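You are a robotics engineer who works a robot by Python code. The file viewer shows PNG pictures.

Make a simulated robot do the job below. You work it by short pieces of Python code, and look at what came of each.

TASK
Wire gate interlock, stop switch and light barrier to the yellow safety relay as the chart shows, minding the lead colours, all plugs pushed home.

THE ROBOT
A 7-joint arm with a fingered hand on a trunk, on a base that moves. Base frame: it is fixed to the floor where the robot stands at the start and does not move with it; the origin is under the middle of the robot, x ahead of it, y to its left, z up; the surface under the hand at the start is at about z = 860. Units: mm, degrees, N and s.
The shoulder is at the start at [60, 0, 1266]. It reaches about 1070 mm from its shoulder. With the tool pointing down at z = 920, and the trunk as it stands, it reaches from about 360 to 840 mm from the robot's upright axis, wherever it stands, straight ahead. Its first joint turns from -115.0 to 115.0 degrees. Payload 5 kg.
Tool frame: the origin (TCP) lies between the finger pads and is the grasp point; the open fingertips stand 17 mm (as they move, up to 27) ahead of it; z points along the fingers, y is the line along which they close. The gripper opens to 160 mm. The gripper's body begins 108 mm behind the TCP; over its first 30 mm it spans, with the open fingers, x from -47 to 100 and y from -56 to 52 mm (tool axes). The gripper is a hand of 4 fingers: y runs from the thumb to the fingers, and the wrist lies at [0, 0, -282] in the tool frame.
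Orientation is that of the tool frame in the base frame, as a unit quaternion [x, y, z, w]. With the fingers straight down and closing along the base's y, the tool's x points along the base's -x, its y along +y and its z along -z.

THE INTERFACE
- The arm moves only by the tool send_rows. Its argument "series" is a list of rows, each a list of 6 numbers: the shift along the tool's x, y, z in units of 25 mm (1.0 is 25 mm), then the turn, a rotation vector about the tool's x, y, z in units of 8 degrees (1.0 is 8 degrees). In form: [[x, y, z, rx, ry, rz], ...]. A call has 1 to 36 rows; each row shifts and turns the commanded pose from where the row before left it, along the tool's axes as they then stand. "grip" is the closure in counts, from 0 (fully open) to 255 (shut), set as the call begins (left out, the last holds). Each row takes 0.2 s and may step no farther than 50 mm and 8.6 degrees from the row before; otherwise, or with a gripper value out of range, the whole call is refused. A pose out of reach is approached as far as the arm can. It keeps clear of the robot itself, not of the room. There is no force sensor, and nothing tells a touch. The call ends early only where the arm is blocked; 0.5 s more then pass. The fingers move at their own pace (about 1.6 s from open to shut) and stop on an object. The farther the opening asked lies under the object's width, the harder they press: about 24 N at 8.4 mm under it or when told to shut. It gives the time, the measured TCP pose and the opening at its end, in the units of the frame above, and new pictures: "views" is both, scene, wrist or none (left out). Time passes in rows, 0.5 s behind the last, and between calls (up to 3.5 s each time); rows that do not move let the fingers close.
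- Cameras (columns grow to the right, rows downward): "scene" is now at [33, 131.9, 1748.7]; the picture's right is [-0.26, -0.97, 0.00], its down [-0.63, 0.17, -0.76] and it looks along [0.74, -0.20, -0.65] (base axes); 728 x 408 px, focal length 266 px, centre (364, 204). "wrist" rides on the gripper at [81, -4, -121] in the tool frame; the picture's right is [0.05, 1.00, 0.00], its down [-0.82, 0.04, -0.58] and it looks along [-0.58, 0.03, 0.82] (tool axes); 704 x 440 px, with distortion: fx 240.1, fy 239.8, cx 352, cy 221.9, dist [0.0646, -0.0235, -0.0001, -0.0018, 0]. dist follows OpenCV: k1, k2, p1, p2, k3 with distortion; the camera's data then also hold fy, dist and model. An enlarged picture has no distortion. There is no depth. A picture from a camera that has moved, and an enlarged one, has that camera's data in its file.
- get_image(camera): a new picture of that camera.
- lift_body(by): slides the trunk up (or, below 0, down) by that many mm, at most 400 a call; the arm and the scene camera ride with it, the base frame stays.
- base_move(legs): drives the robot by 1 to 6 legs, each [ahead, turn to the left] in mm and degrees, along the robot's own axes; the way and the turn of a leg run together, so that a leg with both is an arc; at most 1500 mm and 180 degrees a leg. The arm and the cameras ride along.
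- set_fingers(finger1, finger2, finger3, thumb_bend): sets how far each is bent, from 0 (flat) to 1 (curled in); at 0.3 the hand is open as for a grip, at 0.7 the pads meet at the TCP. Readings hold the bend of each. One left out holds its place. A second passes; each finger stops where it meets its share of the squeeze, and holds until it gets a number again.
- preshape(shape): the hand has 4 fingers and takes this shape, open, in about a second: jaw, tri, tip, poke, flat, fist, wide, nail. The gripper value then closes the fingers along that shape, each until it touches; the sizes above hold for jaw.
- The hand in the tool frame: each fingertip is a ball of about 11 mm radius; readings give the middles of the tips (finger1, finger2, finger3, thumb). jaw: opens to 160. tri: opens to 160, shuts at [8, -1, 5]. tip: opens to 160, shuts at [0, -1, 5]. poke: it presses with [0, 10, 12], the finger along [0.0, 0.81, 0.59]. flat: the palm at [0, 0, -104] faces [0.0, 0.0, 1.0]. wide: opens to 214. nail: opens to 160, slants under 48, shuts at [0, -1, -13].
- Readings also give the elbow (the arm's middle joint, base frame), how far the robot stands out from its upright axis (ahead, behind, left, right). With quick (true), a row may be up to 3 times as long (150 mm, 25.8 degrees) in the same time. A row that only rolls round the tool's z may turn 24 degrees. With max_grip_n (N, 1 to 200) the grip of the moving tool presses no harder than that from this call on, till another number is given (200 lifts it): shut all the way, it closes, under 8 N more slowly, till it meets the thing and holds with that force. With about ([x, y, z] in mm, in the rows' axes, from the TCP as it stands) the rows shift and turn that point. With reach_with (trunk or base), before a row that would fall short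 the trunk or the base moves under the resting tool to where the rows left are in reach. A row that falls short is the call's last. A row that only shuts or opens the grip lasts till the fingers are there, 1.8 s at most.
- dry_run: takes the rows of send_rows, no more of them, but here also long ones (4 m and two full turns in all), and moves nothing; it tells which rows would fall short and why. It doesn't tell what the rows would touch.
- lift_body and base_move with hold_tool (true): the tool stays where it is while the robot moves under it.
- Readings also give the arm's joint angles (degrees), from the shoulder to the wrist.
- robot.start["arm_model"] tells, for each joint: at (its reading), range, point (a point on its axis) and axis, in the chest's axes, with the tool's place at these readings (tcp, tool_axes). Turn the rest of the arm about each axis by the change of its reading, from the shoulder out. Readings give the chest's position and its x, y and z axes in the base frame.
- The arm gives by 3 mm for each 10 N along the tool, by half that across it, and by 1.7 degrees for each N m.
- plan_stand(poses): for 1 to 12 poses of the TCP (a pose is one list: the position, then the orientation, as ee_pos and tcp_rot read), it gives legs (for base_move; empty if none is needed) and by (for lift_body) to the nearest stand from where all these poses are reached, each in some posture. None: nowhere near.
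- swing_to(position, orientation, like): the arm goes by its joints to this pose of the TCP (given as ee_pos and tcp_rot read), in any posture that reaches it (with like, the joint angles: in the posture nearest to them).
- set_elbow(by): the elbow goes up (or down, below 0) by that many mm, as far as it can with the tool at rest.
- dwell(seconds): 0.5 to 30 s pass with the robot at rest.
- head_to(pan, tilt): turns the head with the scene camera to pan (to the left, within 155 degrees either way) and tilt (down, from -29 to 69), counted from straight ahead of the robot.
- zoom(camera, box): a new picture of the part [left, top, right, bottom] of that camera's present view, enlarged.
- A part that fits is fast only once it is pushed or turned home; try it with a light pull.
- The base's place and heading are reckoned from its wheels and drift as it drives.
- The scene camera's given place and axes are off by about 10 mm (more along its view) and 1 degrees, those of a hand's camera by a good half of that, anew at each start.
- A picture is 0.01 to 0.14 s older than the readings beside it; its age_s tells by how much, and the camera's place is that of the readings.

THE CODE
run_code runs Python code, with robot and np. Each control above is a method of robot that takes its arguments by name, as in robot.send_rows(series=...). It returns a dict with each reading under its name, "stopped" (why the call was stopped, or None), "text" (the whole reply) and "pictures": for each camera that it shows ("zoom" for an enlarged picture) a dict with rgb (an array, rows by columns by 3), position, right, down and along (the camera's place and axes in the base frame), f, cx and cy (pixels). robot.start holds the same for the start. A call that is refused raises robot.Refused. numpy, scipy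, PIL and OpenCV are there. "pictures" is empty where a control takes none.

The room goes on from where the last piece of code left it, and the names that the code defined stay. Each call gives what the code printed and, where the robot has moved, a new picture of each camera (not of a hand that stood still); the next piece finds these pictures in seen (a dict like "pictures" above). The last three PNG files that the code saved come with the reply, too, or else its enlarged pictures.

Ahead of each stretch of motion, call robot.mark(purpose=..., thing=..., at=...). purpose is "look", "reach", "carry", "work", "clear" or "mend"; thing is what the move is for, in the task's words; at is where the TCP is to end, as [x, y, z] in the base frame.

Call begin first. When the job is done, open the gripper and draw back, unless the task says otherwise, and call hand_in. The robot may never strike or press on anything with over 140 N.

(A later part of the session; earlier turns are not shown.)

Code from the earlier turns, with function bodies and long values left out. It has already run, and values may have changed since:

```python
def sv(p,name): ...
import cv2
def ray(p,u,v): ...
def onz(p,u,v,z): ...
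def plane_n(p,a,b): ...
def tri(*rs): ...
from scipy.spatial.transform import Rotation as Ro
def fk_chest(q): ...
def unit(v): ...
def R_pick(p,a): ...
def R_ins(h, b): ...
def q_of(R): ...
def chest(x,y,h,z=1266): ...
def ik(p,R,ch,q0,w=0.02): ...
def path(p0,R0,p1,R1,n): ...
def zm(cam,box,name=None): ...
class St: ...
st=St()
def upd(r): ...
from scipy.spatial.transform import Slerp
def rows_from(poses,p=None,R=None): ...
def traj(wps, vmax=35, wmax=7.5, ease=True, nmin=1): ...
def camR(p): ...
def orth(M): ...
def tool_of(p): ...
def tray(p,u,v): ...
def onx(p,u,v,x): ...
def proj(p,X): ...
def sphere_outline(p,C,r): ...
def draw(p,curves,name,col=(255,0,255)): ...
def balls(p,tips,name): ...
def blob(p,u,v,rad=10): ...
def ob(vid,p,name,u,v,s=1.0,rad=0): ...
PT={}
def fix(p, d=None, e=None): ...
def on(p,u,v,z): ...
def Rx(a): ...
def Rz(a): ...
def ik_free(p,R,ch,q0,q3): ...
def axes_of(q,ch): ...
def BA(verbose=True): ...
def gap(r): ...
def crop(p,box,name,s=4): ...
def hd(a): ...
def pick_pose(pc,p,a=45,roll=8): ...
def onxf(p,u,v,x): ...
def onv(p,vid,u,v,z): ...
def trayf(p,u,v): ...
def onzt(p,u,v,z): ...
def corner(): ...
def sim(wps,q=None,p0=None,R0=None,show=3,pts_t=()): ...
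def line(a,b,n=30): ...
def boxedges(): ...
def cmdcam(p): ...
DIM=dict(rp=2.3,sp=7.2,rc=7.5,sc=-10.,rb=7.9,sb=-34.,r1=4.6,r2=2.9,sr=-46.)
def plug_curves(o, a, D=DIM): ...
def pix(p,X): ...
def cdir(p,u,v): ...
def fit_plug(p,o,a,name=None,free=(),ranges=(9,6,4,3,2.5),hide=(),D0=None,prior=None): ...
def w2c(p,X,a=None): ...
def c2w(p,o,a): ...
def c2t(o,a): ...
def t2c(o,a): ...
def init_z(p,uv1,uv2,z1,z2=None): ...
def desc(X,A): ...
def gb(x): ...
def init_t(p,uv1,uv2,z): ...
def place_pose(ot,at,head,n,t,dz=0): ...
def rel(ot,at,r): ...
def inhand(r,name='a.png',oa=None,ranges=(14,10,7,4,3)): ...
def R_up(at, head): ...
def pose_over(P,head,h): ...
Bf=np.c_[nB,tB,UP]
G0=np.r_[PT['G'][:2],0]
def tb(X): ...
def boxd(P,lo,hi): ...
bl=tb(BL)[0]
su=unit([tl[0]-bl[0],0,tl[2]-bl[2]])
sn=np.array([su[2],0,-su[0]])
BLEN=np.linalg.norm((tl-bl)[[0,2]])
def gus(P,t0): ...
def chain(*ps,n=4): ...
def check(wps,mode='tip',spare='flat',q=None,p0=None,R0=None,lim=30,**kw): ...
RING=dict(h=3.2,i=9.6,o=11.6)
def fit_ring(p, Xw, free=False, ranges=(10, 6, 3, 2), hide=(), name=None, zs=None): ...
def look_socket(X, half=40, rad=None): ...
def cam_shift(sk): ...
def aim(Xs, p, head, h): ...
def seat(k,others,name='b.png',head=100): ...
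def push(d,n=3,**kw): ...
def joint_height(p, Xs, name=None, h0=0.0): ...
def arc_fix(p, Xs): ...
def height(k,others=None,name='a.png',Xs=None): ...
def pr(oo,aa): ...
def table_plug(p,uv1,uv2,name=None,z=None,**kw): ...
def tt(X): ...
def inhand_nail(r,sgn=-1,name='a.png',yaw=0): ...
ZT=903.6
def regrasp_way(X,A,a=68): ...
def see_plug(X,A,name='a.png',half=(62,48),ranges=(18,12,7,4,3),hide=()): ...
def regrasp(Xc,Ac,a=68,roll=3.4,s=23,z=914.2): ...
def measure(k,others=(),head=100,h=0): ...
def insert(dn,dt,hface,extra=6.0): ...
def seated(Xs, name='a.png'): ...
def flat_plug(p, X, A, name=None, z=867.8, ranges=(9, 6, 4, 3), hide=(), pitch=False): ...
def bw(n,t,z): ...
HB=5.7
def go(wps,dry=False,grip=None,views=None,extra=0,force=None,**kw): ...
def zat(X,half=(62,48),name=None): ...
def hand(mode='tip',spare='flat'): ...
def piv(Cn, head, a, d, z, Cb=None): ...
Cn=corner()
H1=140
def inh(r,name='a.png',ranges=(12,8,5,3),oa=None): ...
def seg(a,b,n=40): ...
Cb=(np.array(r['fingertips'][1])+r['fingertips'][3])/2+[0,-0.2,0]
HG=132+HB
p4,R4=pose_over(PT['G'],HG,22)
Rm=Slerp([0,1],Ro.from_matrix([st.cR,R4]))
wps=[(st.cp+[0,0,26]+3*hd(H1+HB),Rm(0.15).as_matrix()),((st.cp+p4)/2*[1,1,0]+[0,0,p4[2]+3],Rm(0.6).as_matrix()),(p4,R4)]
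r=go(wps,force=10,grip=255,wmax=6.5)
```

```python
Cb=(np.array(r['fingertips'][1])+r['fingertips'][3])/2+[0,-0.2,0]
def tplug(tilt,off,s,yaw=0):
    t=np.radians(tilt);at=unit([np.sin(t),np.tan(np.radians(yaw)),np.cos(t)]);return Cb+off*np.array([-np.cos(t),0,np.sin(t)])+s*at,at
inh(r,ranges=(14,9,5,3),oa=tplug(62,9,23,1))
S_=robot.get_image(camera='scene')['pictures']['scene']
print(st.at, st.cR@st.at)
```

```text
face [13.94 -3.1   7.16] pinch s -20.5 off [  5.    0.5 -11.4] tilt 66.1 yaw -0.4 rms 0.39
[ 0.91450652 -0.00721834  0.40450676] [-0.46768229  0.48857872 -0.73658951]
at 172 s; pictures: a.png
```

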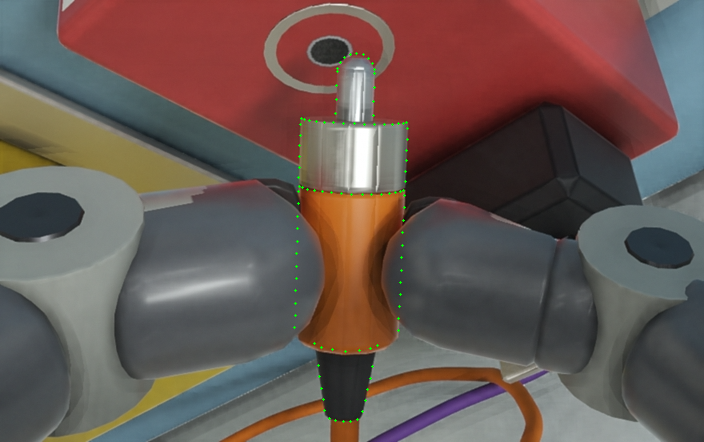

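```python
H1=138
pa,Ra=piv(Cn,H1,24,-4,930,Cb)
Rm=Slerp([0,1],Ro.from_matrix([st.cR,Ra]))
wps=[((st.cp+pa)/2+[0,0,6],Rm(0.55).as_matrix()),(pa,Ra),piv(Cn,H1,25,-4,922.5,Cb)]
check(wps,'held','both',lim=20)
for p_,R_ in traj(wps,vmax=15,wmax=7): print(gb(p_+R_@(st.ot+9.5*st.at)),end=' ')
robot.mark(purpose='mend',thing='orange plug, seated anew in the pinch',at=[float(x) for x in wps[-1][0]])
r=go(wps,vmax=15,wmax=7,force=4,grip=255)
r=go([piv(Cn,H1,30,-4,913,Cb)],vmax=3,force=2,grip=255)
inh(r,ranges=(14,9,5,3),oa=tplug(60,7.5,22))
```

```text
9 rows; ik err 0.0 q end [ 16.  54.  26.  99. -23.  60. -62.] min|q6| 3.0 {'gate': (8, 8, [0.0, -20.0, -14.0])}
[-14.   17.1 921.9] [-19.2  21.1 923.2] [-24.5  25.1 924.1] [-29.8  29.2 924.8] [-35.1  33.2 925.4] [-41.5  38.2 925.2] [-48.1  43.4 923.4] [-52.9  47.1 920.1] [-54.   47.8 915.4] [-54.1  47.9 910.7] t 175.0 pos [ 862.  -249.   913.5] err [-0.2 -0.3  2.4] rot err [0.01 0.17 0.01] q [ 18.6  54.8  29.3  98.4 -26.9  60.7 -59.8] 
 bend [0.19, 0.73, 0.19, 0.58] tips [[30.1, 103.8, -0.6], [-0.8, 13.1, -11.3], [-30.0, 104.6, 0.2], [0.1, -18.6, -14.1]] gap 31.8 elbow [721.4, -435.5, 1459.2]
t 176.8 pos [ 862.9 -248.7  906.1] err [ 1.5 -0.6  4.1] rot err [-0.04  0.05 -0.37] q [ 19.6  58.5  29.7  94.2 -26.9  66.4 -64. ] 
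 bend [0.1, 0.73, 0.1, 0.58] tips [[30.2, 115.6, -7.5], [0.2, 13.7, -12.2], [-29.7, 114.2, -6.9], [-0.1, -17.4, -14.4]] gap 31.2 elbow [729.9, -446.8, 1437.4]
face [13.67 -2.19  5.44] pinch s -22.5 off [ 3.5  0.  -4.1] tilt 49.6 yaw -0.8 rms 0.71
at 177 s; pictures: scene, wrist, a.png
```

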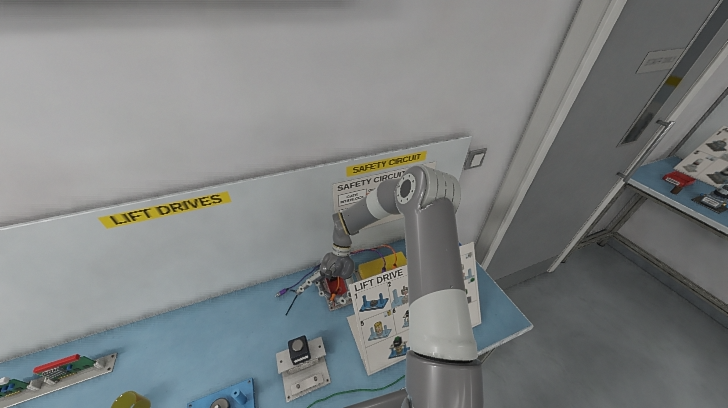

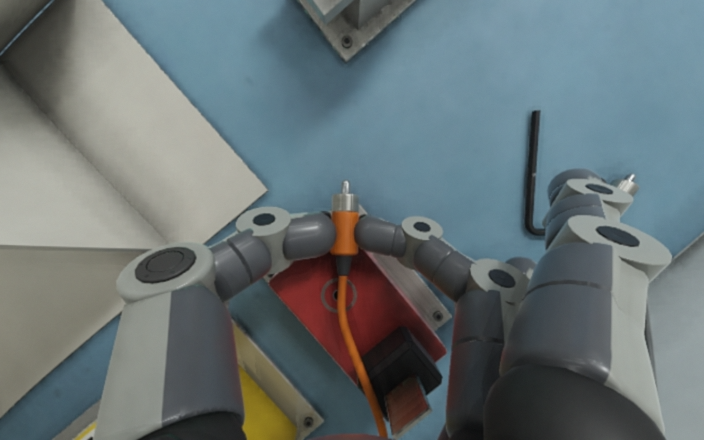

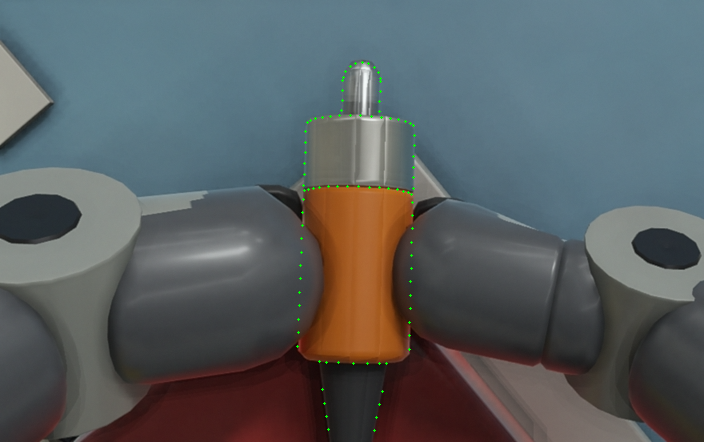

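```python
S_=robot.get_image(camera='scene')['pictures']['scene']
u,v=proj(S_,st.cp+[0,0,10])[0]
zm('scene',[u-26,v-22,u+30,v+12],'b.png');
zm('wrist',[300,280,560,440],'c.png');
for tl,of in ((50,5),(55,8),(60,10),(50,9)): inh(r,None,ranges=(9,5,3),oa=tplug(tl,of,22))
print(r['text'])
```

```text
face [14.01 -2.21  5.11] pinch s -22.5 off [ 3.4  0.  -4.1] tilt 50.5 yaw -0.9 rms 0.62
face [13.88 -2.21  5.23] pinch s -22.5 off [ 3.4  0.  -4.1] tilt 50.1 yaw -0.9 rms 0.66
face [13.61 -2.16  5.51] pinch s -22.6 off [ 3.5  0.  -4. ] tilt 49.1 yaw -0.8 rms 0.81
face [13.72 -2.18  5.39] pinch s -22.5 off [ 3.5  0.  -4.2] tilt 49.8 yaw -0.8 rms 0.63
time_s: 176.8
ee_pos: [862.9, -248.7, 906.1]
tcp_rot: [0.304, 0.917, 0.081, -0.246]
gripper_width: 8.9
shape: nail
bend: [0.1, 0.73, 0.1, 0.58]
fingertips: [[30.2, 115.6, -7.5], [0.2, 13.7, -12.2], [-29.7, 114.2, -6.9], [-0.1, -17.4, -14.4]]
joint angles: [19.6, 58.5, 29.7, 94.2, -26.9, 66.4, -64.0]
elbow: [729.9, -446.8, 1437.4]
joints allow a turn about the tool's z of: [340.0, -130.0]
trunk travel left (down, up): [-873.0, 117.0]
robot x, y, heading: [339.4, -338.4, -1.7]
stands out: [697.0, 302.0, 345.0, 345.0]
chest position: [338.6, -336.3, 1265.9]
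chest axes: [[0.9996, -0.0288, 0.0006], [0.0288, 0.9996, 0.0], [-0.0006, 0.0001, 1.0]]
head pan, tilt: [-14.9, 40.4]
at 177 s; pictures: b.png, c.png
```

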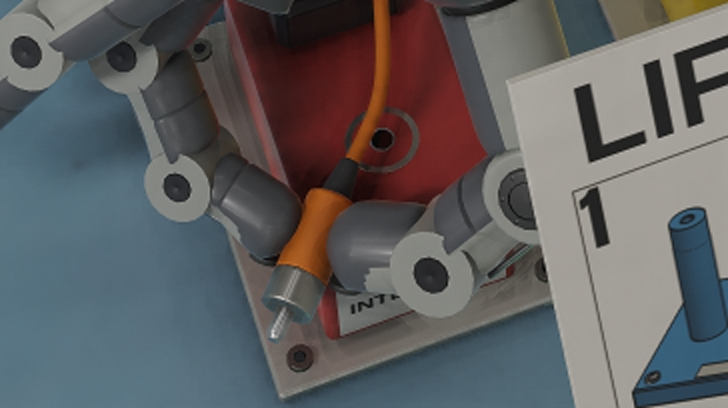

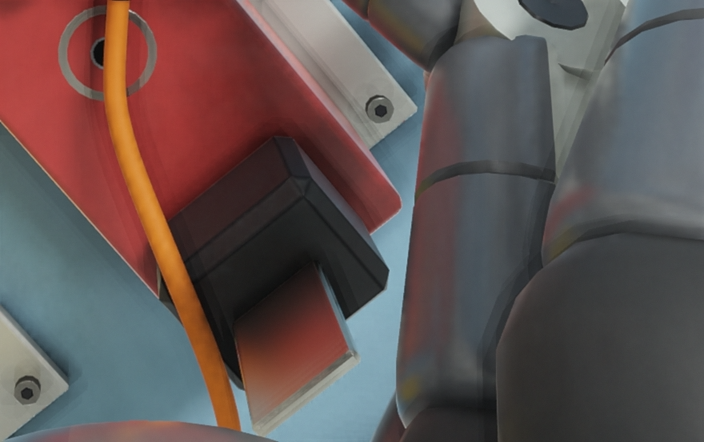

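```python
def gcmd(k='G',name=None,hide=(),ranges=(12,8,5,3,2)):
    X=PT[k];Wp=robot.get_image(camera='wrist')['pictures']['wrist'];u,v=proj(fix(Wp),X)[0]
    u=np.clip(u,56,648);v=np.clip(v,36,404);p=zm('wrist',[u-56,v-36,u+56,v+36])
    Xg=fit_ring(p,X,name=name,hide=hide,ranges=ranges);tp,Rt=tool_of(p)
    d=st.cp+st.cR@Rt.T@(Xg-tp)-X;print(k,'by command (n,t,z)',(d@Bf).round(1));return d
d=gcmd(name='a.png')
tp=st.cp-d
for nm,t in dict(f=r['fingertips'][1],t=r['fingertips'][3],face=st.ot,mid=st.ot-22*st.at,rear=st.ot-33*st.at,rel=st.ot-45*st.at).items(): print(nm,gb(tp+st.cR@np.array(t)))
```

```text
G by command (n,t,z) [ 0.8  0.6 -6.1]
f [-21.3  39.7 918.8]
t [-41.1  15.7 920.6]
face [-47.1  41.6 910.3]
mid [-30.8  27.4 914.2]
rear [-22.7  20.3 916.2]
rel [-13.8  12.5 918.3]
at 177 s; pictures: a.png
```

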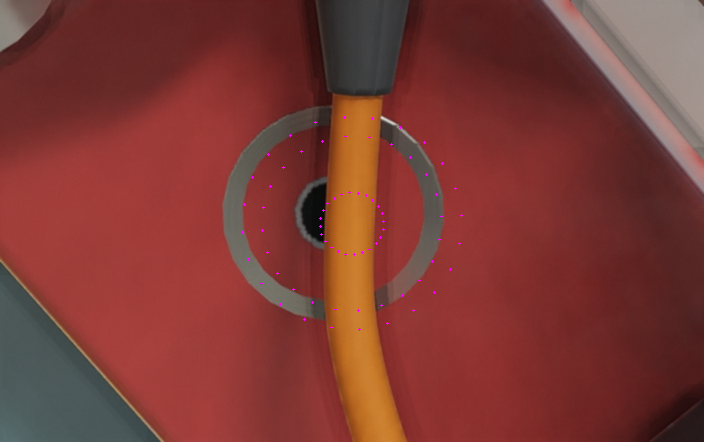

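```python
Wp=robot.get_image(camera='wrist')['pictures']['wrist'];u,v=proj(fix(Wp),PT['G'])[0]
p=zm('wrist',[u-56,v-36,u+56,v+36]);tp,Rt=tool_of(p)
hide=[(355,y,36) for y in range(60,360,20)]
Xg=fit_ring(p,on(p,333,212,ZT),name='a.png',hide=hide,ranges=(6,4,3,2))
d=st.cp+st.cR@Rt.T@(Xg-tp)-PT['G'];print((d@Bf).round(1))
tp=st.cp-d
for nm,t in dict(f=r['fingertips'][1],t=r['fingertips'][3],face=st.ot,mid=st.ot-22*st.at,rear=st.ot-33*st.at,rel=st.ot-45*st.at).items(): print(nm,gb(tp+st.cR@np.array(t)))
```

```text
[-1.6  0.1 -5. ]
f [-18.9  40.2 917.7]
t [-38.7  16.1 919.5]
face [-44.7  42.1 909.3]
mid [-28.4  27.8 913.2]
rear [-20.3  20.7 915.1]
rel [-11.4  12.9 917.2]
at 177 s; pictures: a.png
```

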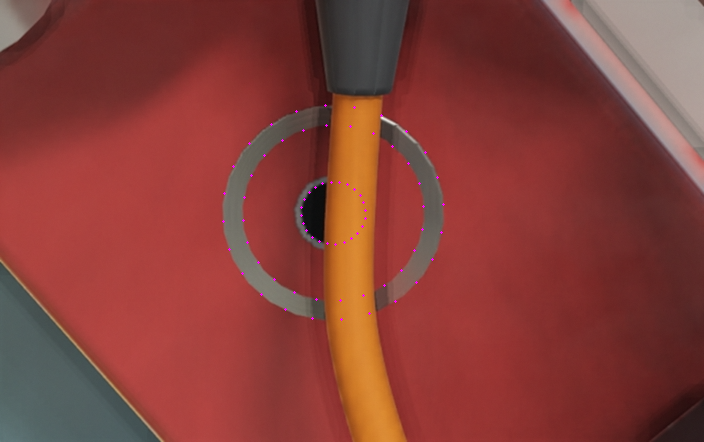

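```python
r=push(1.2*hd(228+HB),1,grip=233,max_grip_n=6)
r=push([0,0,-0.5],1,grip=244,max_grip_n=6)
inh(r,ranges=(14,9,5,3),oa=tplug(57,3,22))
def gring(k='G',name='b.png',cord=True,ranges=(10,6,4,3,2)):
    Wp=robot.get_image(camera='wrist')['pictures']['wrist'];u,v=proj(cmdcam(Wp),PT[k])[0]
    p=zm('wrist',[u-56,v-36,u+56,v+36]);tp,Rt=tool_of(p)
    hsv=cv2.cvtColor(p['rgb'],cv2.COLOR_RGB2HSV);m=(hsv[...,0]>9)&(hsv[...,0]<22)&(hsv[...,1]>170)&(hsv[...,2]>120)
    ys,xs=np.nonzero(m[::14,::14]);hide=[(x*14,y*14,17) for x,y in zip(xs,ys)]
    best=None
    for dx in (-2,0,2):
        for dy in (-2,0,2):
            X0=tp+Rt@st.cR.T@(PT[k]+[dx,dy,-1]-st.cp);X=fit_ring(p,X0,hide=hide,ranges=ranges)
            th=np.linspace(0,2*np.pi,40);a=proj(fix(p),X+10.1*np.c_[np.cos(th),np.sin(th),0*th]).astype(np.float32)
            sc=cv2.remap(hsv[...,1],a[None,:,0],a[None,:,1],1).mean()
            if best is None or sc<best[0]: best=(sc,X)
    Xg=fit_ring(p,best[1],name=name,hide=hide,ranges=(3,2));d=st.cp+st.cR@Rt.T@(Xg-tp)-PT[k];print(k,'by command',(d@Bf).round(1));return d
d=gring()
```

```text
t 177.5 None pos [ 862.2 -248.3  905.1] err [1.5 0.8 3.1] tips [0.2, 16.5, -11.4] [-0.1, -17.7, -16.0] 34.5 [0.1, 0.72, 0.1, 0.57]
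t 178.4 None pos [ 862.1 -248.8  905.1] err [1.4 0.3 3.6] tips [0.5, 14.1, -11.7] [-0.1, -17.7, -16.0] 32.1 [0.13, 0.73, 0.12, 0.57]
face [12.72 -0.69  4.97] pinch s -22.3 off [ 2.6 -0.9 -2.3] tilt 42.5 yaw 0.6 rms 0.73
G by command [-1.5  0.5 -3.9]
at 178 s; pictures: scene, wrist, a.png, b.png
```

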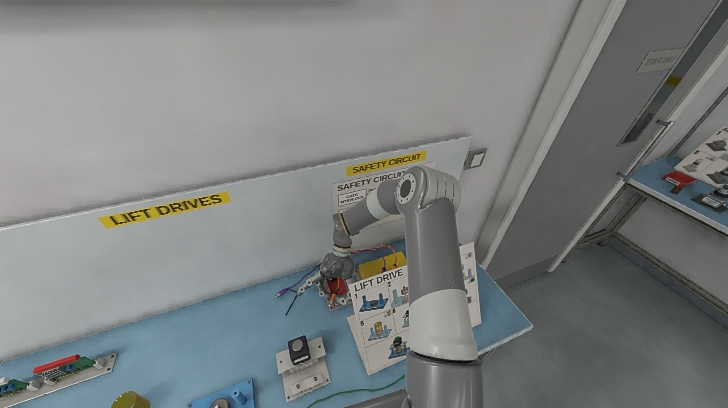

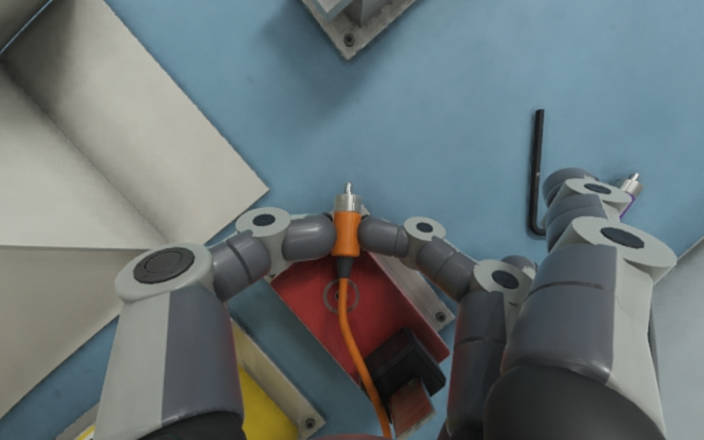

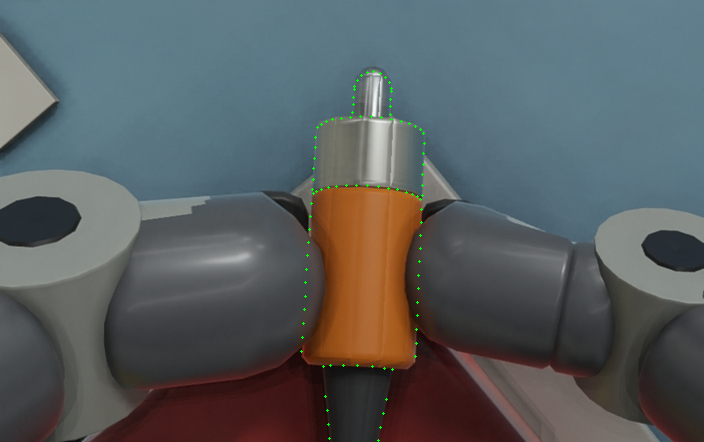

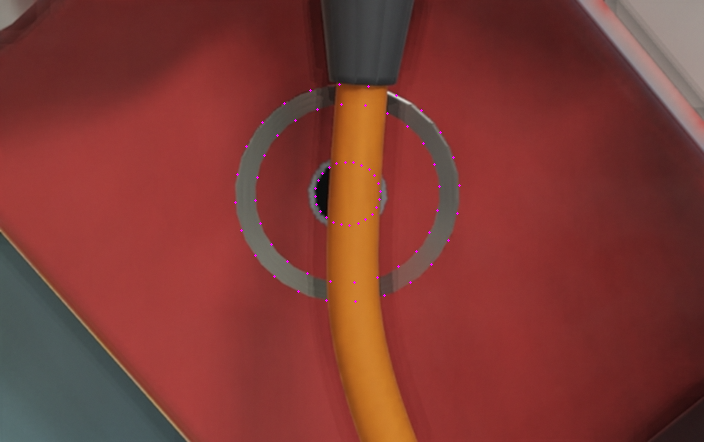

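```python
Cb=np.array([0.2,-1.8,-13.3])
robot.mark(purpose='work',thing='orange plug, stood up in the pinch against the gate box corner',at=[float(x) for x in piv(Cn,H1,30,17.7,900.5,Cb)[0]])
r=go([piv(Cn,H1,30,-3,919.5,Cb),piv(Cn,H1,30,14,917,Cb),piv(Cn,H1,30,18,908,Cb),piv(Cn,H1,30,17.7,901,Cb)],vmax=7,force=7,grip=246)
inh(r,ranges=(18,12,8,5,3),oa=tplug(28,3.5,23))
```

```text
t 180.6 pos [ 843.7 -235.3  889.6] err [0.6 0.4 0.2] rot err [-0.12  0.07 -0.23] q [ 18.9  59.   29.6  97.5 -25.8  61.7 -61.5] 
 bend [0.2, 0.73, 0.2, 0.58] tips [[29.6, 103.3, -0.6], [0.5, 14.1, -11.7], [-29.4, 102.9, -0.4], [-0.5, -16.1, -15.1]] gap 30.4 elbow [733.4, -441.5, 1436.6]
face [ 6.13 -1.48 12.55] pinch s -25.4 off [ 6.9 -1.1 -4.2] tilt 31.0 yaw -3.6 rms 0.62
at 181 s; pictures: scene, wrist, a.png
```

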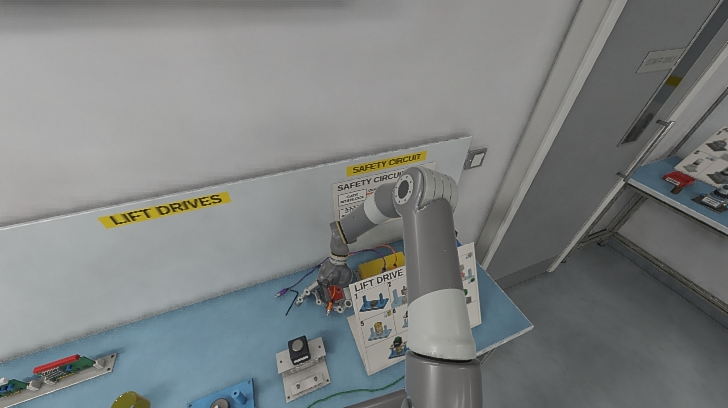

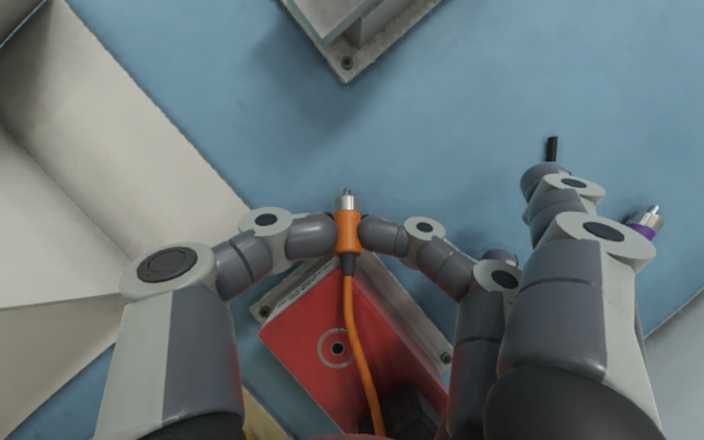

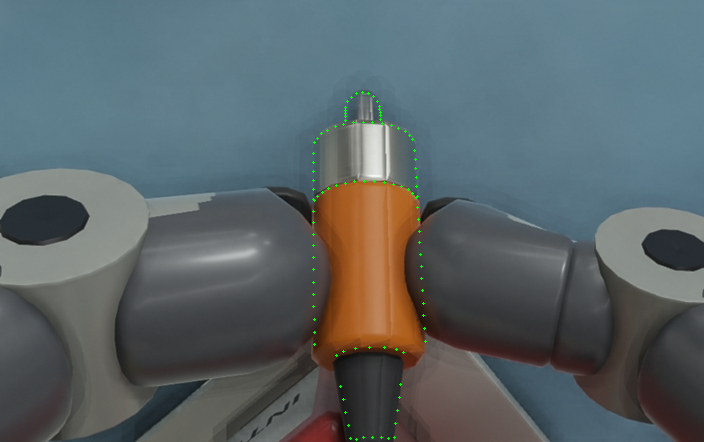

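```python
r=go([piv(Cn,H1,30,12.7,899.5,Cb)],vmax=2.5)
inh(r,ranges=(18,12,8,5,3),oa=tplug(12,4,26,-3))
S_=robot.get_image(camera='scene')['pictures']['scene']
u,v=proj(S_,st.cp+[0,0,10])[0]
zm('scene',[u-22,v-16,u+24,v+10],'b.png');
```

```text
t 181.8 pos [ 847.8 -238.3  888.5] err [0.7 0.4 0.6] rot err [-0.12  0.07 -0.23] q [ 18.9  59.4  29.4  96.6 -26.   62.3 -62. ] 
 bend [0.15, 0.72, 0.16, 0.58] tips [[29.4, 109.2, -3.0], [0.2, 15.5, -10.9], [-29.7, 109.4, -2.0], [-0.5, -16.1, -15.1]] gap 31.9 elbow [732.4, -445.6, 1431.5]
face [ 8.01 -0.94  3.81] pinch s -18.2 off [-4.2 -0.2  0.9] tilt 12.6 yaw -2.5 rms 0.71
at 182 s; pictures: scene, wrist, a.png, b.png
```

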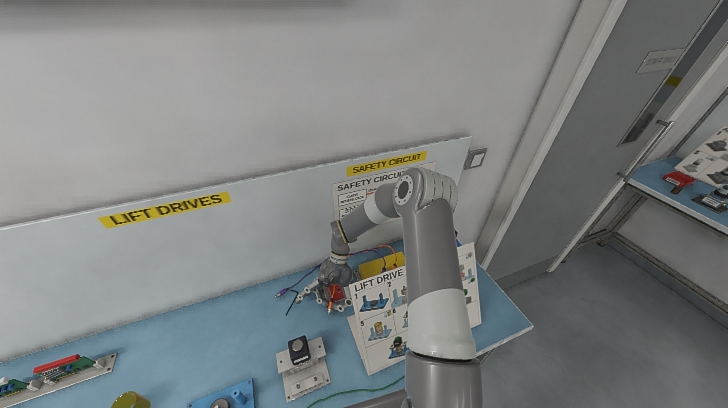

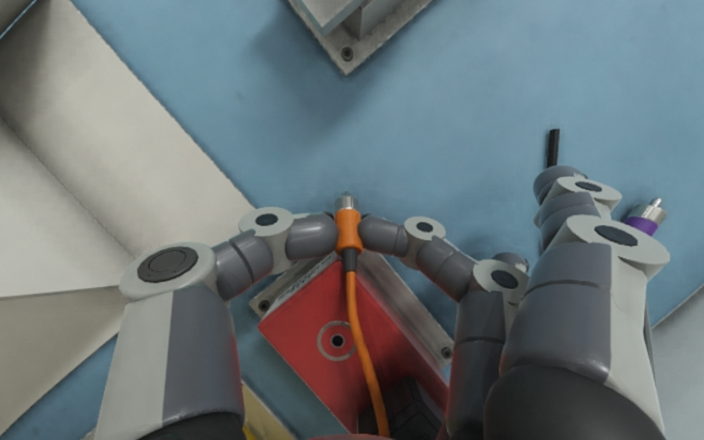

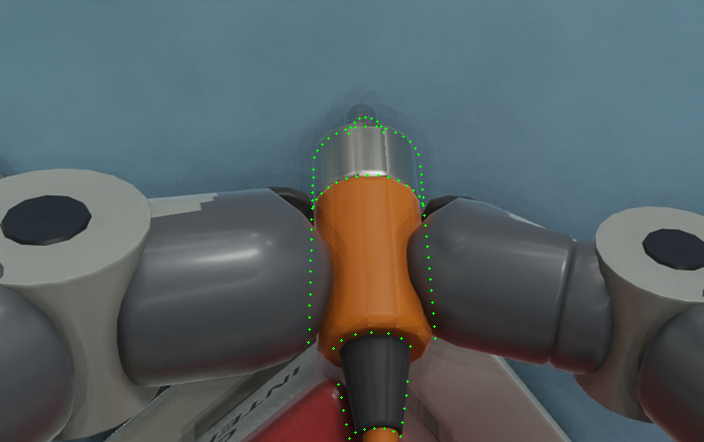

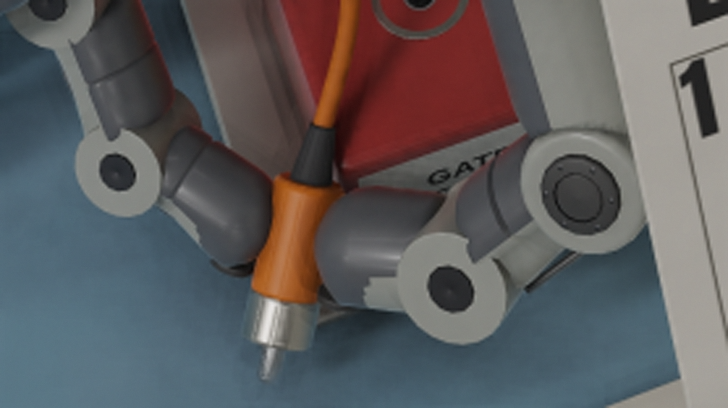

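```python
def escore(Q,o,a,hide):
    img=cv2.GaussianBlur(Q['rgb'].astype(np.float32),(0,0),1.0);tot=[]
    for n,c in plug_curves(o,a,DIM):
        P=pix(Q,c);t=np.gradient(P,axis=0);t/=np.linalg.norm(t,axis=1)[:,None]+1e-9;N=np.c_[-t[:,1],t[:,0]]
        ok=(P[:,0]>3)&(P[:,0]<img.shape[1]-4)&(P[:,1]>3)&(P[:,1]<img.shape[0]-4)
        for (u,v,rr) in hide: ok&=np.hypot(P[:,0]-u,P[:,1]-v)>rr
        f=lambda X:cv2.remap(img,X[None,:,0].astype(np.float32),X[None,:,1].astype(np.float32),1,borderMode=cv2.BORDER_REPLICATE)[0]
        g=np.linalg.norm(f(P+1.5*N)-f(P-1.5*N),axis=1);tot+=list(np.minimum(g,30)[ok])
    return np.mean(tot)
def inh2(r,tilts,offs=(1,5,9),ss=(22,26),name='a.png',yaw=0,box=(290,170,407,280),top=3):
    global Cb
    Q=zm('wrist',list(box));hide=[]
    Cb=(np.array(r['fingertips'][1])+r['fingertips'][3])/2+[0,-0.2,0]
    for t,rad in ((r['fingertips'][1],11.8),(r['fingertips'][3],13.3)):
        c,_=t2c(t,[0,0,1]);u,v=pix(Q,c[None])[0];hide.append((u,v,rad*Q['f']/c[2]))
    out=[]
    for tl in tilts:
        for of in offs:
            for s in ss:
                try:
                    o,a=t2c(*tplug(tl,of,s,yaw));o,a,D,rms=fit_plug(Q,o,a,None,ranges=(14,8,5,3),hide=hide);out.append((escore(Q,o,a,hide),o,a))
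                except Exception as e: pass
    out.sort(key=lambda x:-x[0])
    for sc,o,a in out[:top]: print(round(sc,1),rel(*c2t(o,a),r))
    o,a,D,rms=fit_plug(Q,out[0][1],out[0][2],name,ranges=(3,2.5),hide=hide);st.ot,st.at=c2t(o,a);st.Q=Q
    print('face',st.ot.round(2),rel(st.ot,st.at,r),'rms',round(rms,2))
inh2(r,(10,16,22),top=6)
```

```text
20.1 pinch s -24.1 off [ 2.6 -0.6 -1. ] tilt 20.9 yaw -4.6
18.5 pinch s -18.0 off [-4.4 -0.1  1. ] tilt 12.4 yaw -2.5
18.5 pinch s -14.4 off [-1.2 -0.3 -0. ] tilt -1.0 yaw -1.6
18.5 pinch s -17.9 off [-4.5 -0.1  1. ] tilt 12.3 yaw -2.4
18.4 pinch s -28.6 off [ 8.2 -0.8 -3.4] tilt 22.0 yaw -3.6
18.3 pinch s -13.5 off [-1.6 -0.2 -0. ] tilt -1.0 yaw -1.3
face [ 5.87 -1.62 10.46] pinch s -24.1 off [ 2.6 -0.6 -1. ] tilt 21.0 yaw -4.6 rms 0.77
at 182 s; pictures: a.png
```

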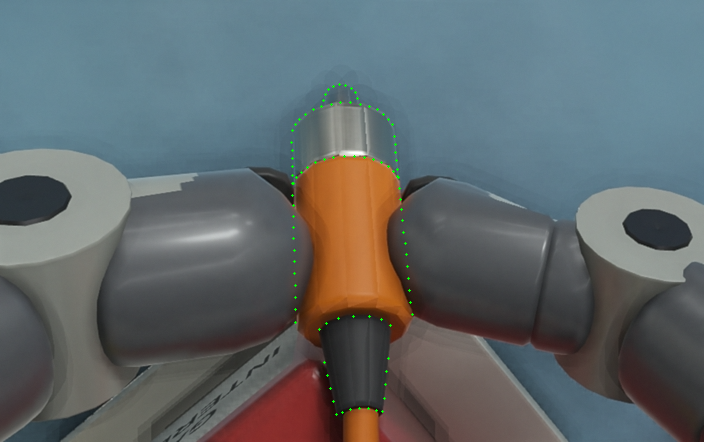

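```python
r=robot.send_rows(series=[[0.]*6],grip=255,max_grip_n=20);upd(r);print(r['time_s'],r['fingertips'],gap(r))
HG=134+HB
p4,R4=pose_over(PT['G'],HG,22)
Rm=Slerp([0,1],Ro.from_matrix([st.cR,R4]))
robot.mark(purpose='carry',thing='orange plug, to the gate interlock',at=[float(x) for x in p4])
wps=[(st.cp+[0,0,28]+4*hd(H1+HB),Rm(0.15).as_matrix()),((st.cp+p4)/2*[1,1,0]+[0,0,p4[2]+4],Rm(0.6).as_matrix()),(p4,R4)]
r=go(wps,wmax=6.5)
inh2(r,(20,30,45,60),offs=(2,7),ss=(23,))
```

```text
182.7 [[31.0, 100.2, 2.5], [0.2, 15.5, -10.9], [-29.9, 101.0, 2.1], [-0.5, -16.1, -15.1]] 31.9
t 185.1 pos [ 901.7 -280.   937. ] err [ 1.3 -0.8 -0.5] rot err [ 0.46  0.02 -0.02] q [-33.   36.9 -19.1 125.4 -41.4   5.2   5.2] 
 bend [0.27, 0.72, 0.26, 0.59] tips [[30.3, 95.1, 5.3], [-0.5, 14.9, -10.3], [-30.6, 95.7, 3.5], [0.1, -15.8, -14.1]] gap 30.9 elbow [628.4, -211.8, 1551.5]
28.4 pinch s -24.5 off [ 3.1 -0.8 -1.4] tilt 23.1 yaw -5.1
28.3 pinch s -24.6 off [ 3.1 -0.8 -1.4] tilt 23.0 yaw -5.1
28.3 pinch s -24.6 off [ 3.2 -0.8 -1.4] tilt 23.0 yaw -5.1
face [ 6.23 -1.83 11.72] pinch s -24.6 off [ 3.1 -0.8 -1.4] tilt 23.0 yaw -5.1 rms 0.47
at 185 s; pictures: scene, wrist, a.png
```

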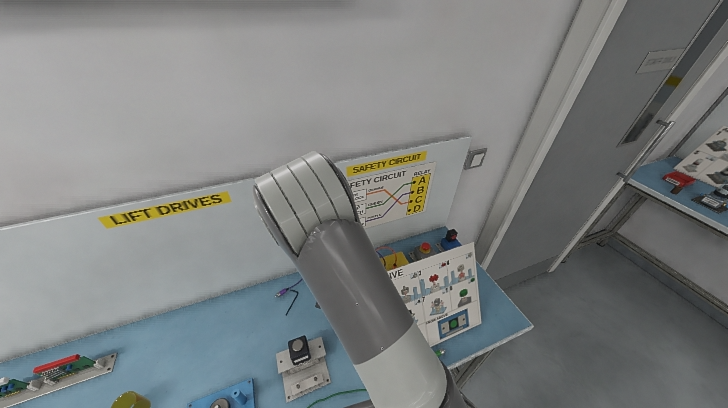

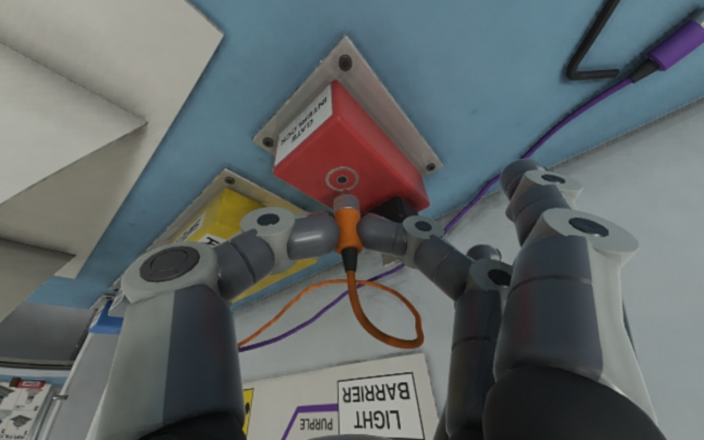

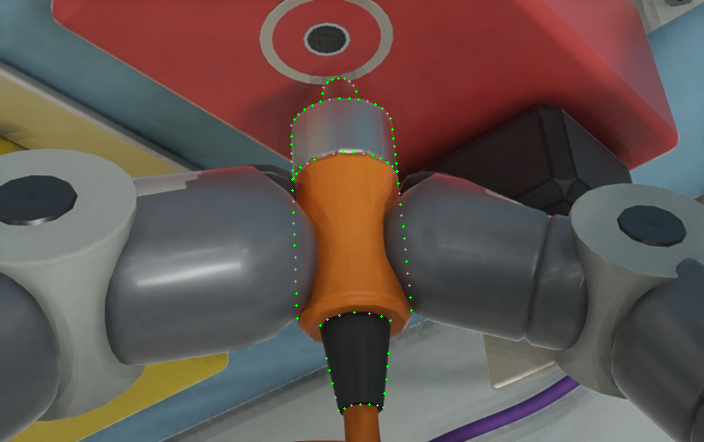

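```python
def ringfit(k,name='b.png',guess=None,ranges=(8,5,3,2)):
    Xs=PT[k]+st.dsh if guess is None else guess
    Wp=robot.get_image(camera='wrist')['pictures']['wrist'];u,v=proj(fix(Wp),Xs)[0]
    p=zm('wrist',[u-56,v-36,u+56,v+36]);q=fix(p);tp,Rt=tool_of(p);hide=[]
    for s_,rad in ((DIM['sp'],3.6),(3,3.6),(0,8.6),(-6,8.6),(-12,8.6)):
        P_=tp+Rt@(st.ot+s_*st.at);uv=proj(q,P_)[0];hide.append((uv[0],uv[1],rad*p['f']/np.linalg.norm(P_-q['position'])))
    g=cv2.GaussianBlur(p['rgb'].astype(np.float32).max(2),(0,0),4);u,v=proj(q,Xs)[0];m=np.full(g.shape,1e3);cv2.circle(m,(int(u),int(v)),32,0,-1)
    for h_ in hide: cv2.circle(m,(int(h_[0]),int(h_[1])),int(h_[2]),1e3,-1)
    v2,u2=np.unravel_index((g+m).argmin(),g.shape)
    X0=on(p,u2,v2,Xs[2]) if guess is None else Xs
    Xr=fit_ring(p,X0,ranges=ranges,hide=hide,name=name);print('by ring',(Xr-PT[k]).round(2));st.Xs=Xr;st.P=p;return Xr,p
st.dsh=np.zeros(3)
Xs,p=ringfit('G',ranges=(14,9,5,3,2))
pn,Rn=aim(Xs,p,HG,13)
check([(pn,Rn),(pn-[0,0,16],Rn)],'held','bent',lim=25)
```

```text
by ring [ 1.32 -2.21  0.39]
pin-socket (n,t,z) [-0.28  2.13 13.9 ] lean (n,t) deg [-1.9  1.6]
Traceback (most recent call last):
  File "code137", line 15, in <module>
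    check([(pn,Rn),(pn-[0,0,16],Rn)],'held','bent',lim=25)
    ~~~~~^^^^^^^^^^^^^^^^^^^^^^^^^^^^^^^^^^^^^^^^^^^^^^^^^
  File "code70", line 39, in check
    d=f(P)-rad;j=d.argmin()
      ~^^^
  File "code70", line 12, in <lambda>
    OBST=dict(board=lambda P:boxd(np.c_[(P-bl)@su,P[:,1],(P-bl)@sn],[0,tl[1]-425,-1],[BLEN,tl[1],5]),
                                                                       ~~^^^
TypeError: 'int' object is not subscriptable
at 185 s; pictures: b.png
```

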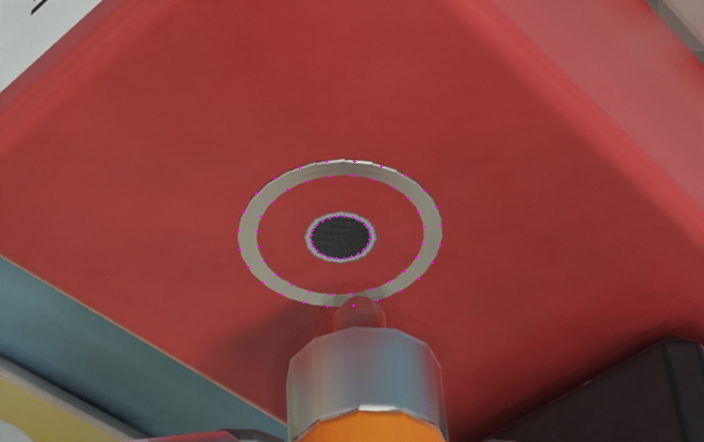

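```python
print(bl,su,sn,BLEN,G0)
tl=tb(np.array([769.,-291,1125]))[0];print(tl,bl+BLEN*su)
check([(pn,Rn),(pn-[0,0,16],Rn)],'held','bent',lim=25)
```

```text
[-279.28827968    1.01457195  864.        ] [0.49677531 0.         0.86787919] [ 0.86787919  0.         -0.49677531] 300.2121307249732 [ 898.66279033 -278.63361027    0.        ]
[-1.30249908e+02  5.72830905e-01  1.12500000e+03] [-1.30150304e+02  1.01457195e+00  1.12454786e+03]
1 rows; ik err 0.0 q end [-43.  43. -28. 126. -36.  -2.   9.] min|q6| 2.0 {'gate': (7, 0, [0.0, -44.0, -18.0]), 'gatehead': (4, 0, [0.0, 39.0, -18.0]), 'gatekey': (17, 0, [0.0, 39.0, -18.0])}
at 185 s; pictures: none, as the robot has not moved
```

```python
HG=137+HB
pn,Rn=aim(Xs,p,HG,13)
robot.mark(purpose='work',thing='orange plug into the gate interlock',at=[float(x) for x in pn-[0,0,13]])
r=go([(pn,Rn)],vmax=5,wmax=2)
inh(r,ranges=(6,4,3))
Xs,p=ringfit('G',guess=None,ranges=(12,8,5,3,2))
pn,Rn=aim(Xs,p,HG,0)
```

```text
pin-socket (n,t,z) [-0.28  2.13 13.9 ] lean (n,t) deg [-1.9  1.6]
t 186.6 pos [ 902.  -281.2  931.9] err [ 1.8 -0.5  2. ] rot err [ 0.27 -0.14 -0.1 ] q [-41.7  40.1 -28.1 127.2 -40.   -2.2   8.2] 
 bend [0.27, 0.72, 0.26, 0.59] tips [[30.3, 95.1, 5.3], [-0.5, 14.9, -10.3], [-30.6, 95.7, 3.5], [0.1, -15.8, -14.1]] gap 30.9 elbow [622.5, -172.5, 1539.6]
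face [ 6.2  -1.82 11.83] pinch s -24.6 off [ 3.3 -0.8 -1.5] tilt 23.2 yaw -5.1 rms 0.5
by ring [1.05 0.01 0.6 ]
pin-socket (n,t,z) [ 0.18 -1.33  7.21] lean (n,t) deg [ 0.1 -0. ]
at 187 s; pictures: scene, wrist, a.png, b.png
```

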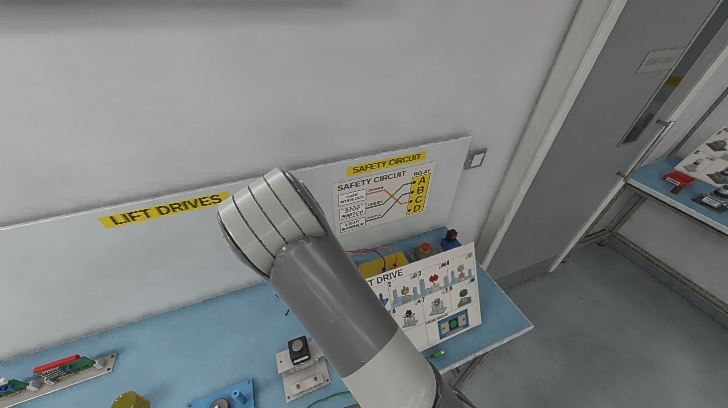

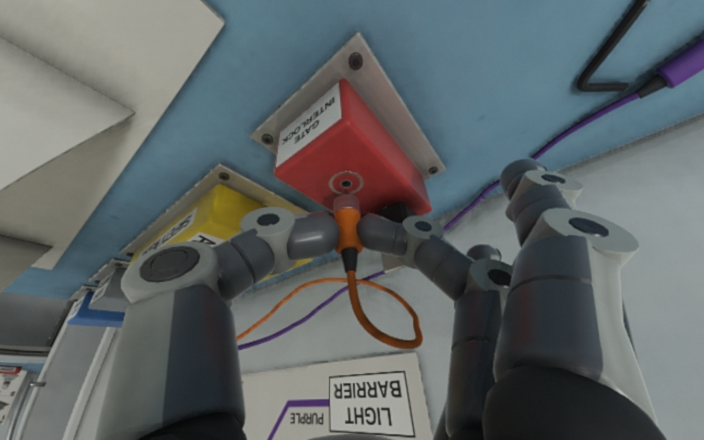

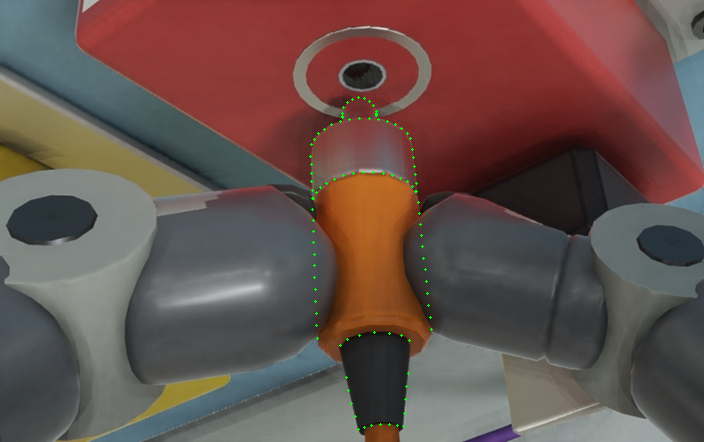

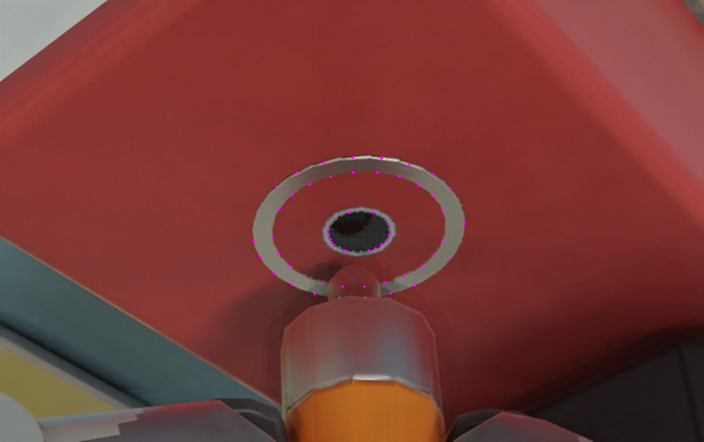

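```python
r=insert(-0.15,1.15,14.0,extra=5.5)
seated(st.Xs,'a.png')
inh(r,'b.png',ranges=(10,6,4,3))
```

```text
t 188.6 None pos [ 901.6 -280.3  917.5] err [ 1.6 -0.7  7.1] tips [-0.5, 14.9, -10.3] [0.5, -15.4, -15.7] 30.8 [0.27, 0.72, 0.27, 0.88]
ring shift [-3.5  0.3  0. ] collar height 4.1
face [ 6.56 -1.45  9.81] pinch s -23.4 off [ 3.6 -1.3 -1.9] tilt 25.9 yaw -6.2 rms 0.53
at 189 s; pictures: scene, wrist, a.png, b.png
```

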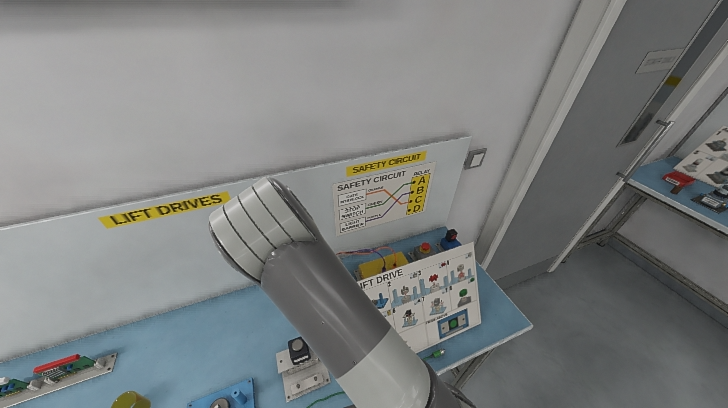

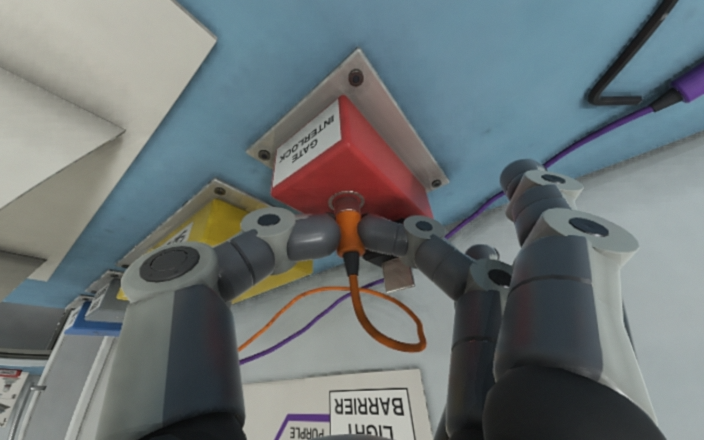

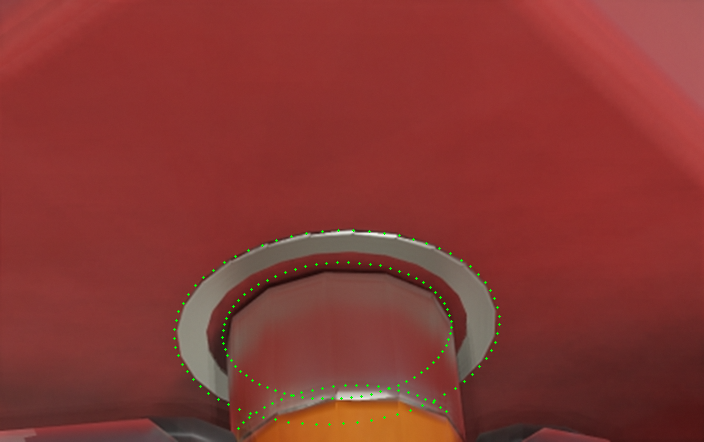

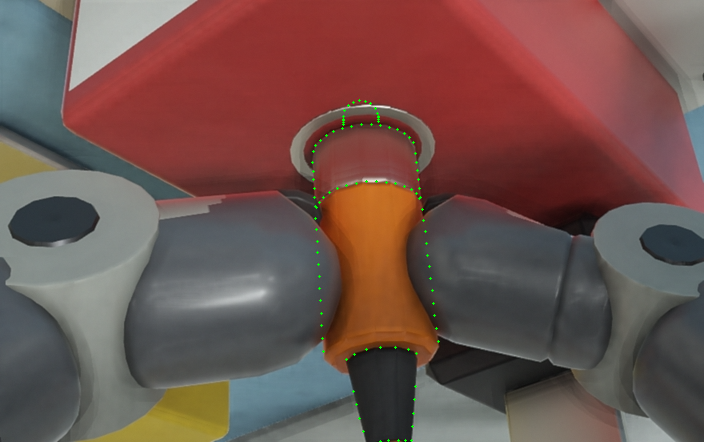

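```python
r=push([0,0,-3],2)
def seated2(k,name='a.png',box=(318,178,378,222)):
    # ring found near the hand's own axis; collar edge and collar joint measured against it
    Q=zm('wrist',list(box));q=fix(Q);tp,Rt=tool_of(Q);img=cv2.GaussianBlur(Q['rgb'].astype(np.float32),(0,0),1.2)
    Xs=tp+Rt@st.ot;Xs=Xs.copy()
    v=q['position']-Xs;a0=np.arctan2(v[1],v[0]);th=a0+np.linspace(-1.8,1.8,44);C=np.c_[np.cos(th),np.sin(th),0*th]
    def samp(P):
        a=proj(q,P).astype(np.float32);return cv2.remap(img,a[None,:,0],a[None,:,1],1)[0]
    def sc(X): return sum(np.minimum(np.linalg.norm(samp(X+(r_+.22)*C)-samp(X+(r_-.22)*C),axis=1),40).mean() for r_ in (RING['i'],RING['o']))
    best=np.zeros(3)
    for w,stp in ((4.5,.3),(.4,.08)):
        best=max([best+[a,b,0] for a in np.arange(-w,w+.01,stp) for b in np.arange(-w,w+.01,stp)],key=lambda d:sc(Xs+d))
    X2=Xs+best;Cn_=C[14:-14];hs=np.arange(-1,6,.05)
    e1=[np.linalg.norm(samp(X2+7.8*Cn_+[0,0,h+.15])-samp(X2+7.8*Cn_+[0,0,h-.15]),axis=1).mean() for h in hs]
    sat=lambda P:(samp(P)@np.array([0.3,0.3,-1.]) if True else 0)
    e2=[np.linalg.norm(samp(X2+7.8*Cn_+[0,0,9.83+h+.2])-samp(X2+7.8*Cn_+[0,0,9.83+h-.2]),axis=1).mean() for h in hs]
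    th2=np.linspace(0,2*np.pi,70);C2_=np.c_[np.cos(th2),np.sin(th2),0*th2]
    draw(Q,[proj(q,X2+r_*C2_) for r_ in (7.85,11.15)]+[proj(q,X2+7.85*C[8:-8]+[0,0,9.83])],name,(0,255,0))
    pk=lambda e:[(round(float(hs[i]),2),round(float(e[i]))) for i in range(1,len(e)-1) if e[i]>=max(e[max(0,i-6):i+7]) and e[i]>.4*max(e)]
    print('shift',best.round(1),'edge',pk(e1),'joint',pk(e2))
seated2('G')
```

```text
t 189.5 None pos [ 901.4 -280.1  917.1] err [ 1.4 -0.5  9.7] tips [0.6, 14.5, -11.0] [0.5, -15.4, -15.7] 30.3 [0.27, 0.73, 0.27, 0.87]
shift [ 0.1 -0.3  0. ] edge [(0.45, 55)] joint [(0.65, 97)]
at 190 s; pictures: scene, wrist, a.png
```

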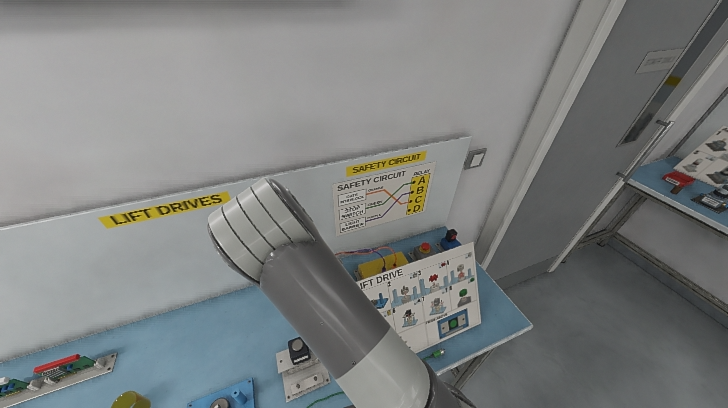

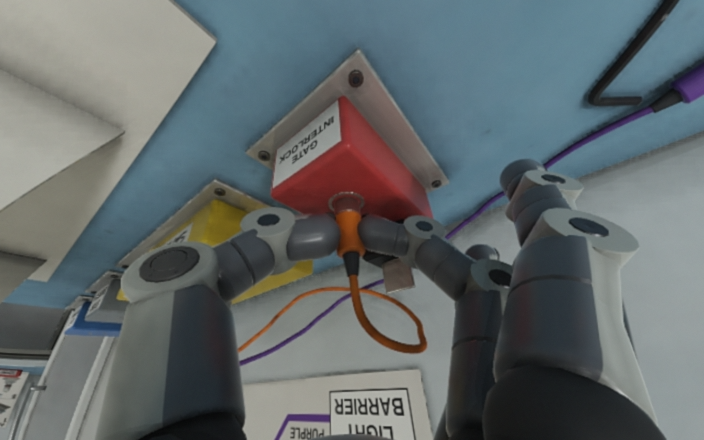

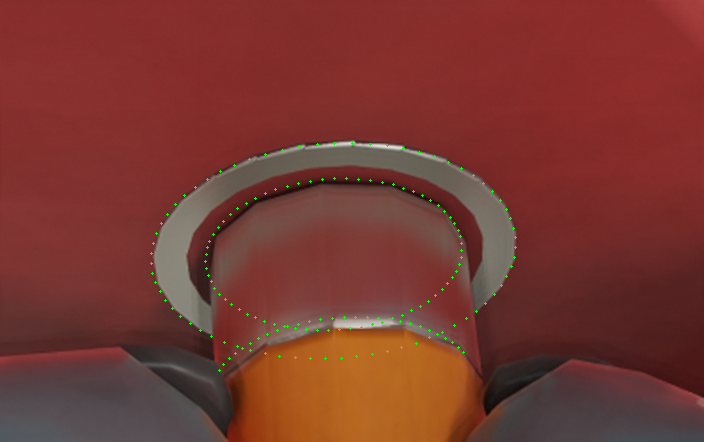

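```python
r=push([0,0,10.3],3)
seated2('G')
```

```text
t 190.8 None pos [ 901.  -279.7  917.6] err [ 1.  -0.1 -0.1] tips [0.4, 14.1, -10.0] [0.6, -17.3, -14.1] 31.7 [0.27, 0.73, 0.27, 0.59]
shift [-1.4 -0.   0. ] edge [(0.5, 71)] joint [(0.0, 61), (0.6, 116)]
at 191 s; pictures: scene, wrist, a.png
```

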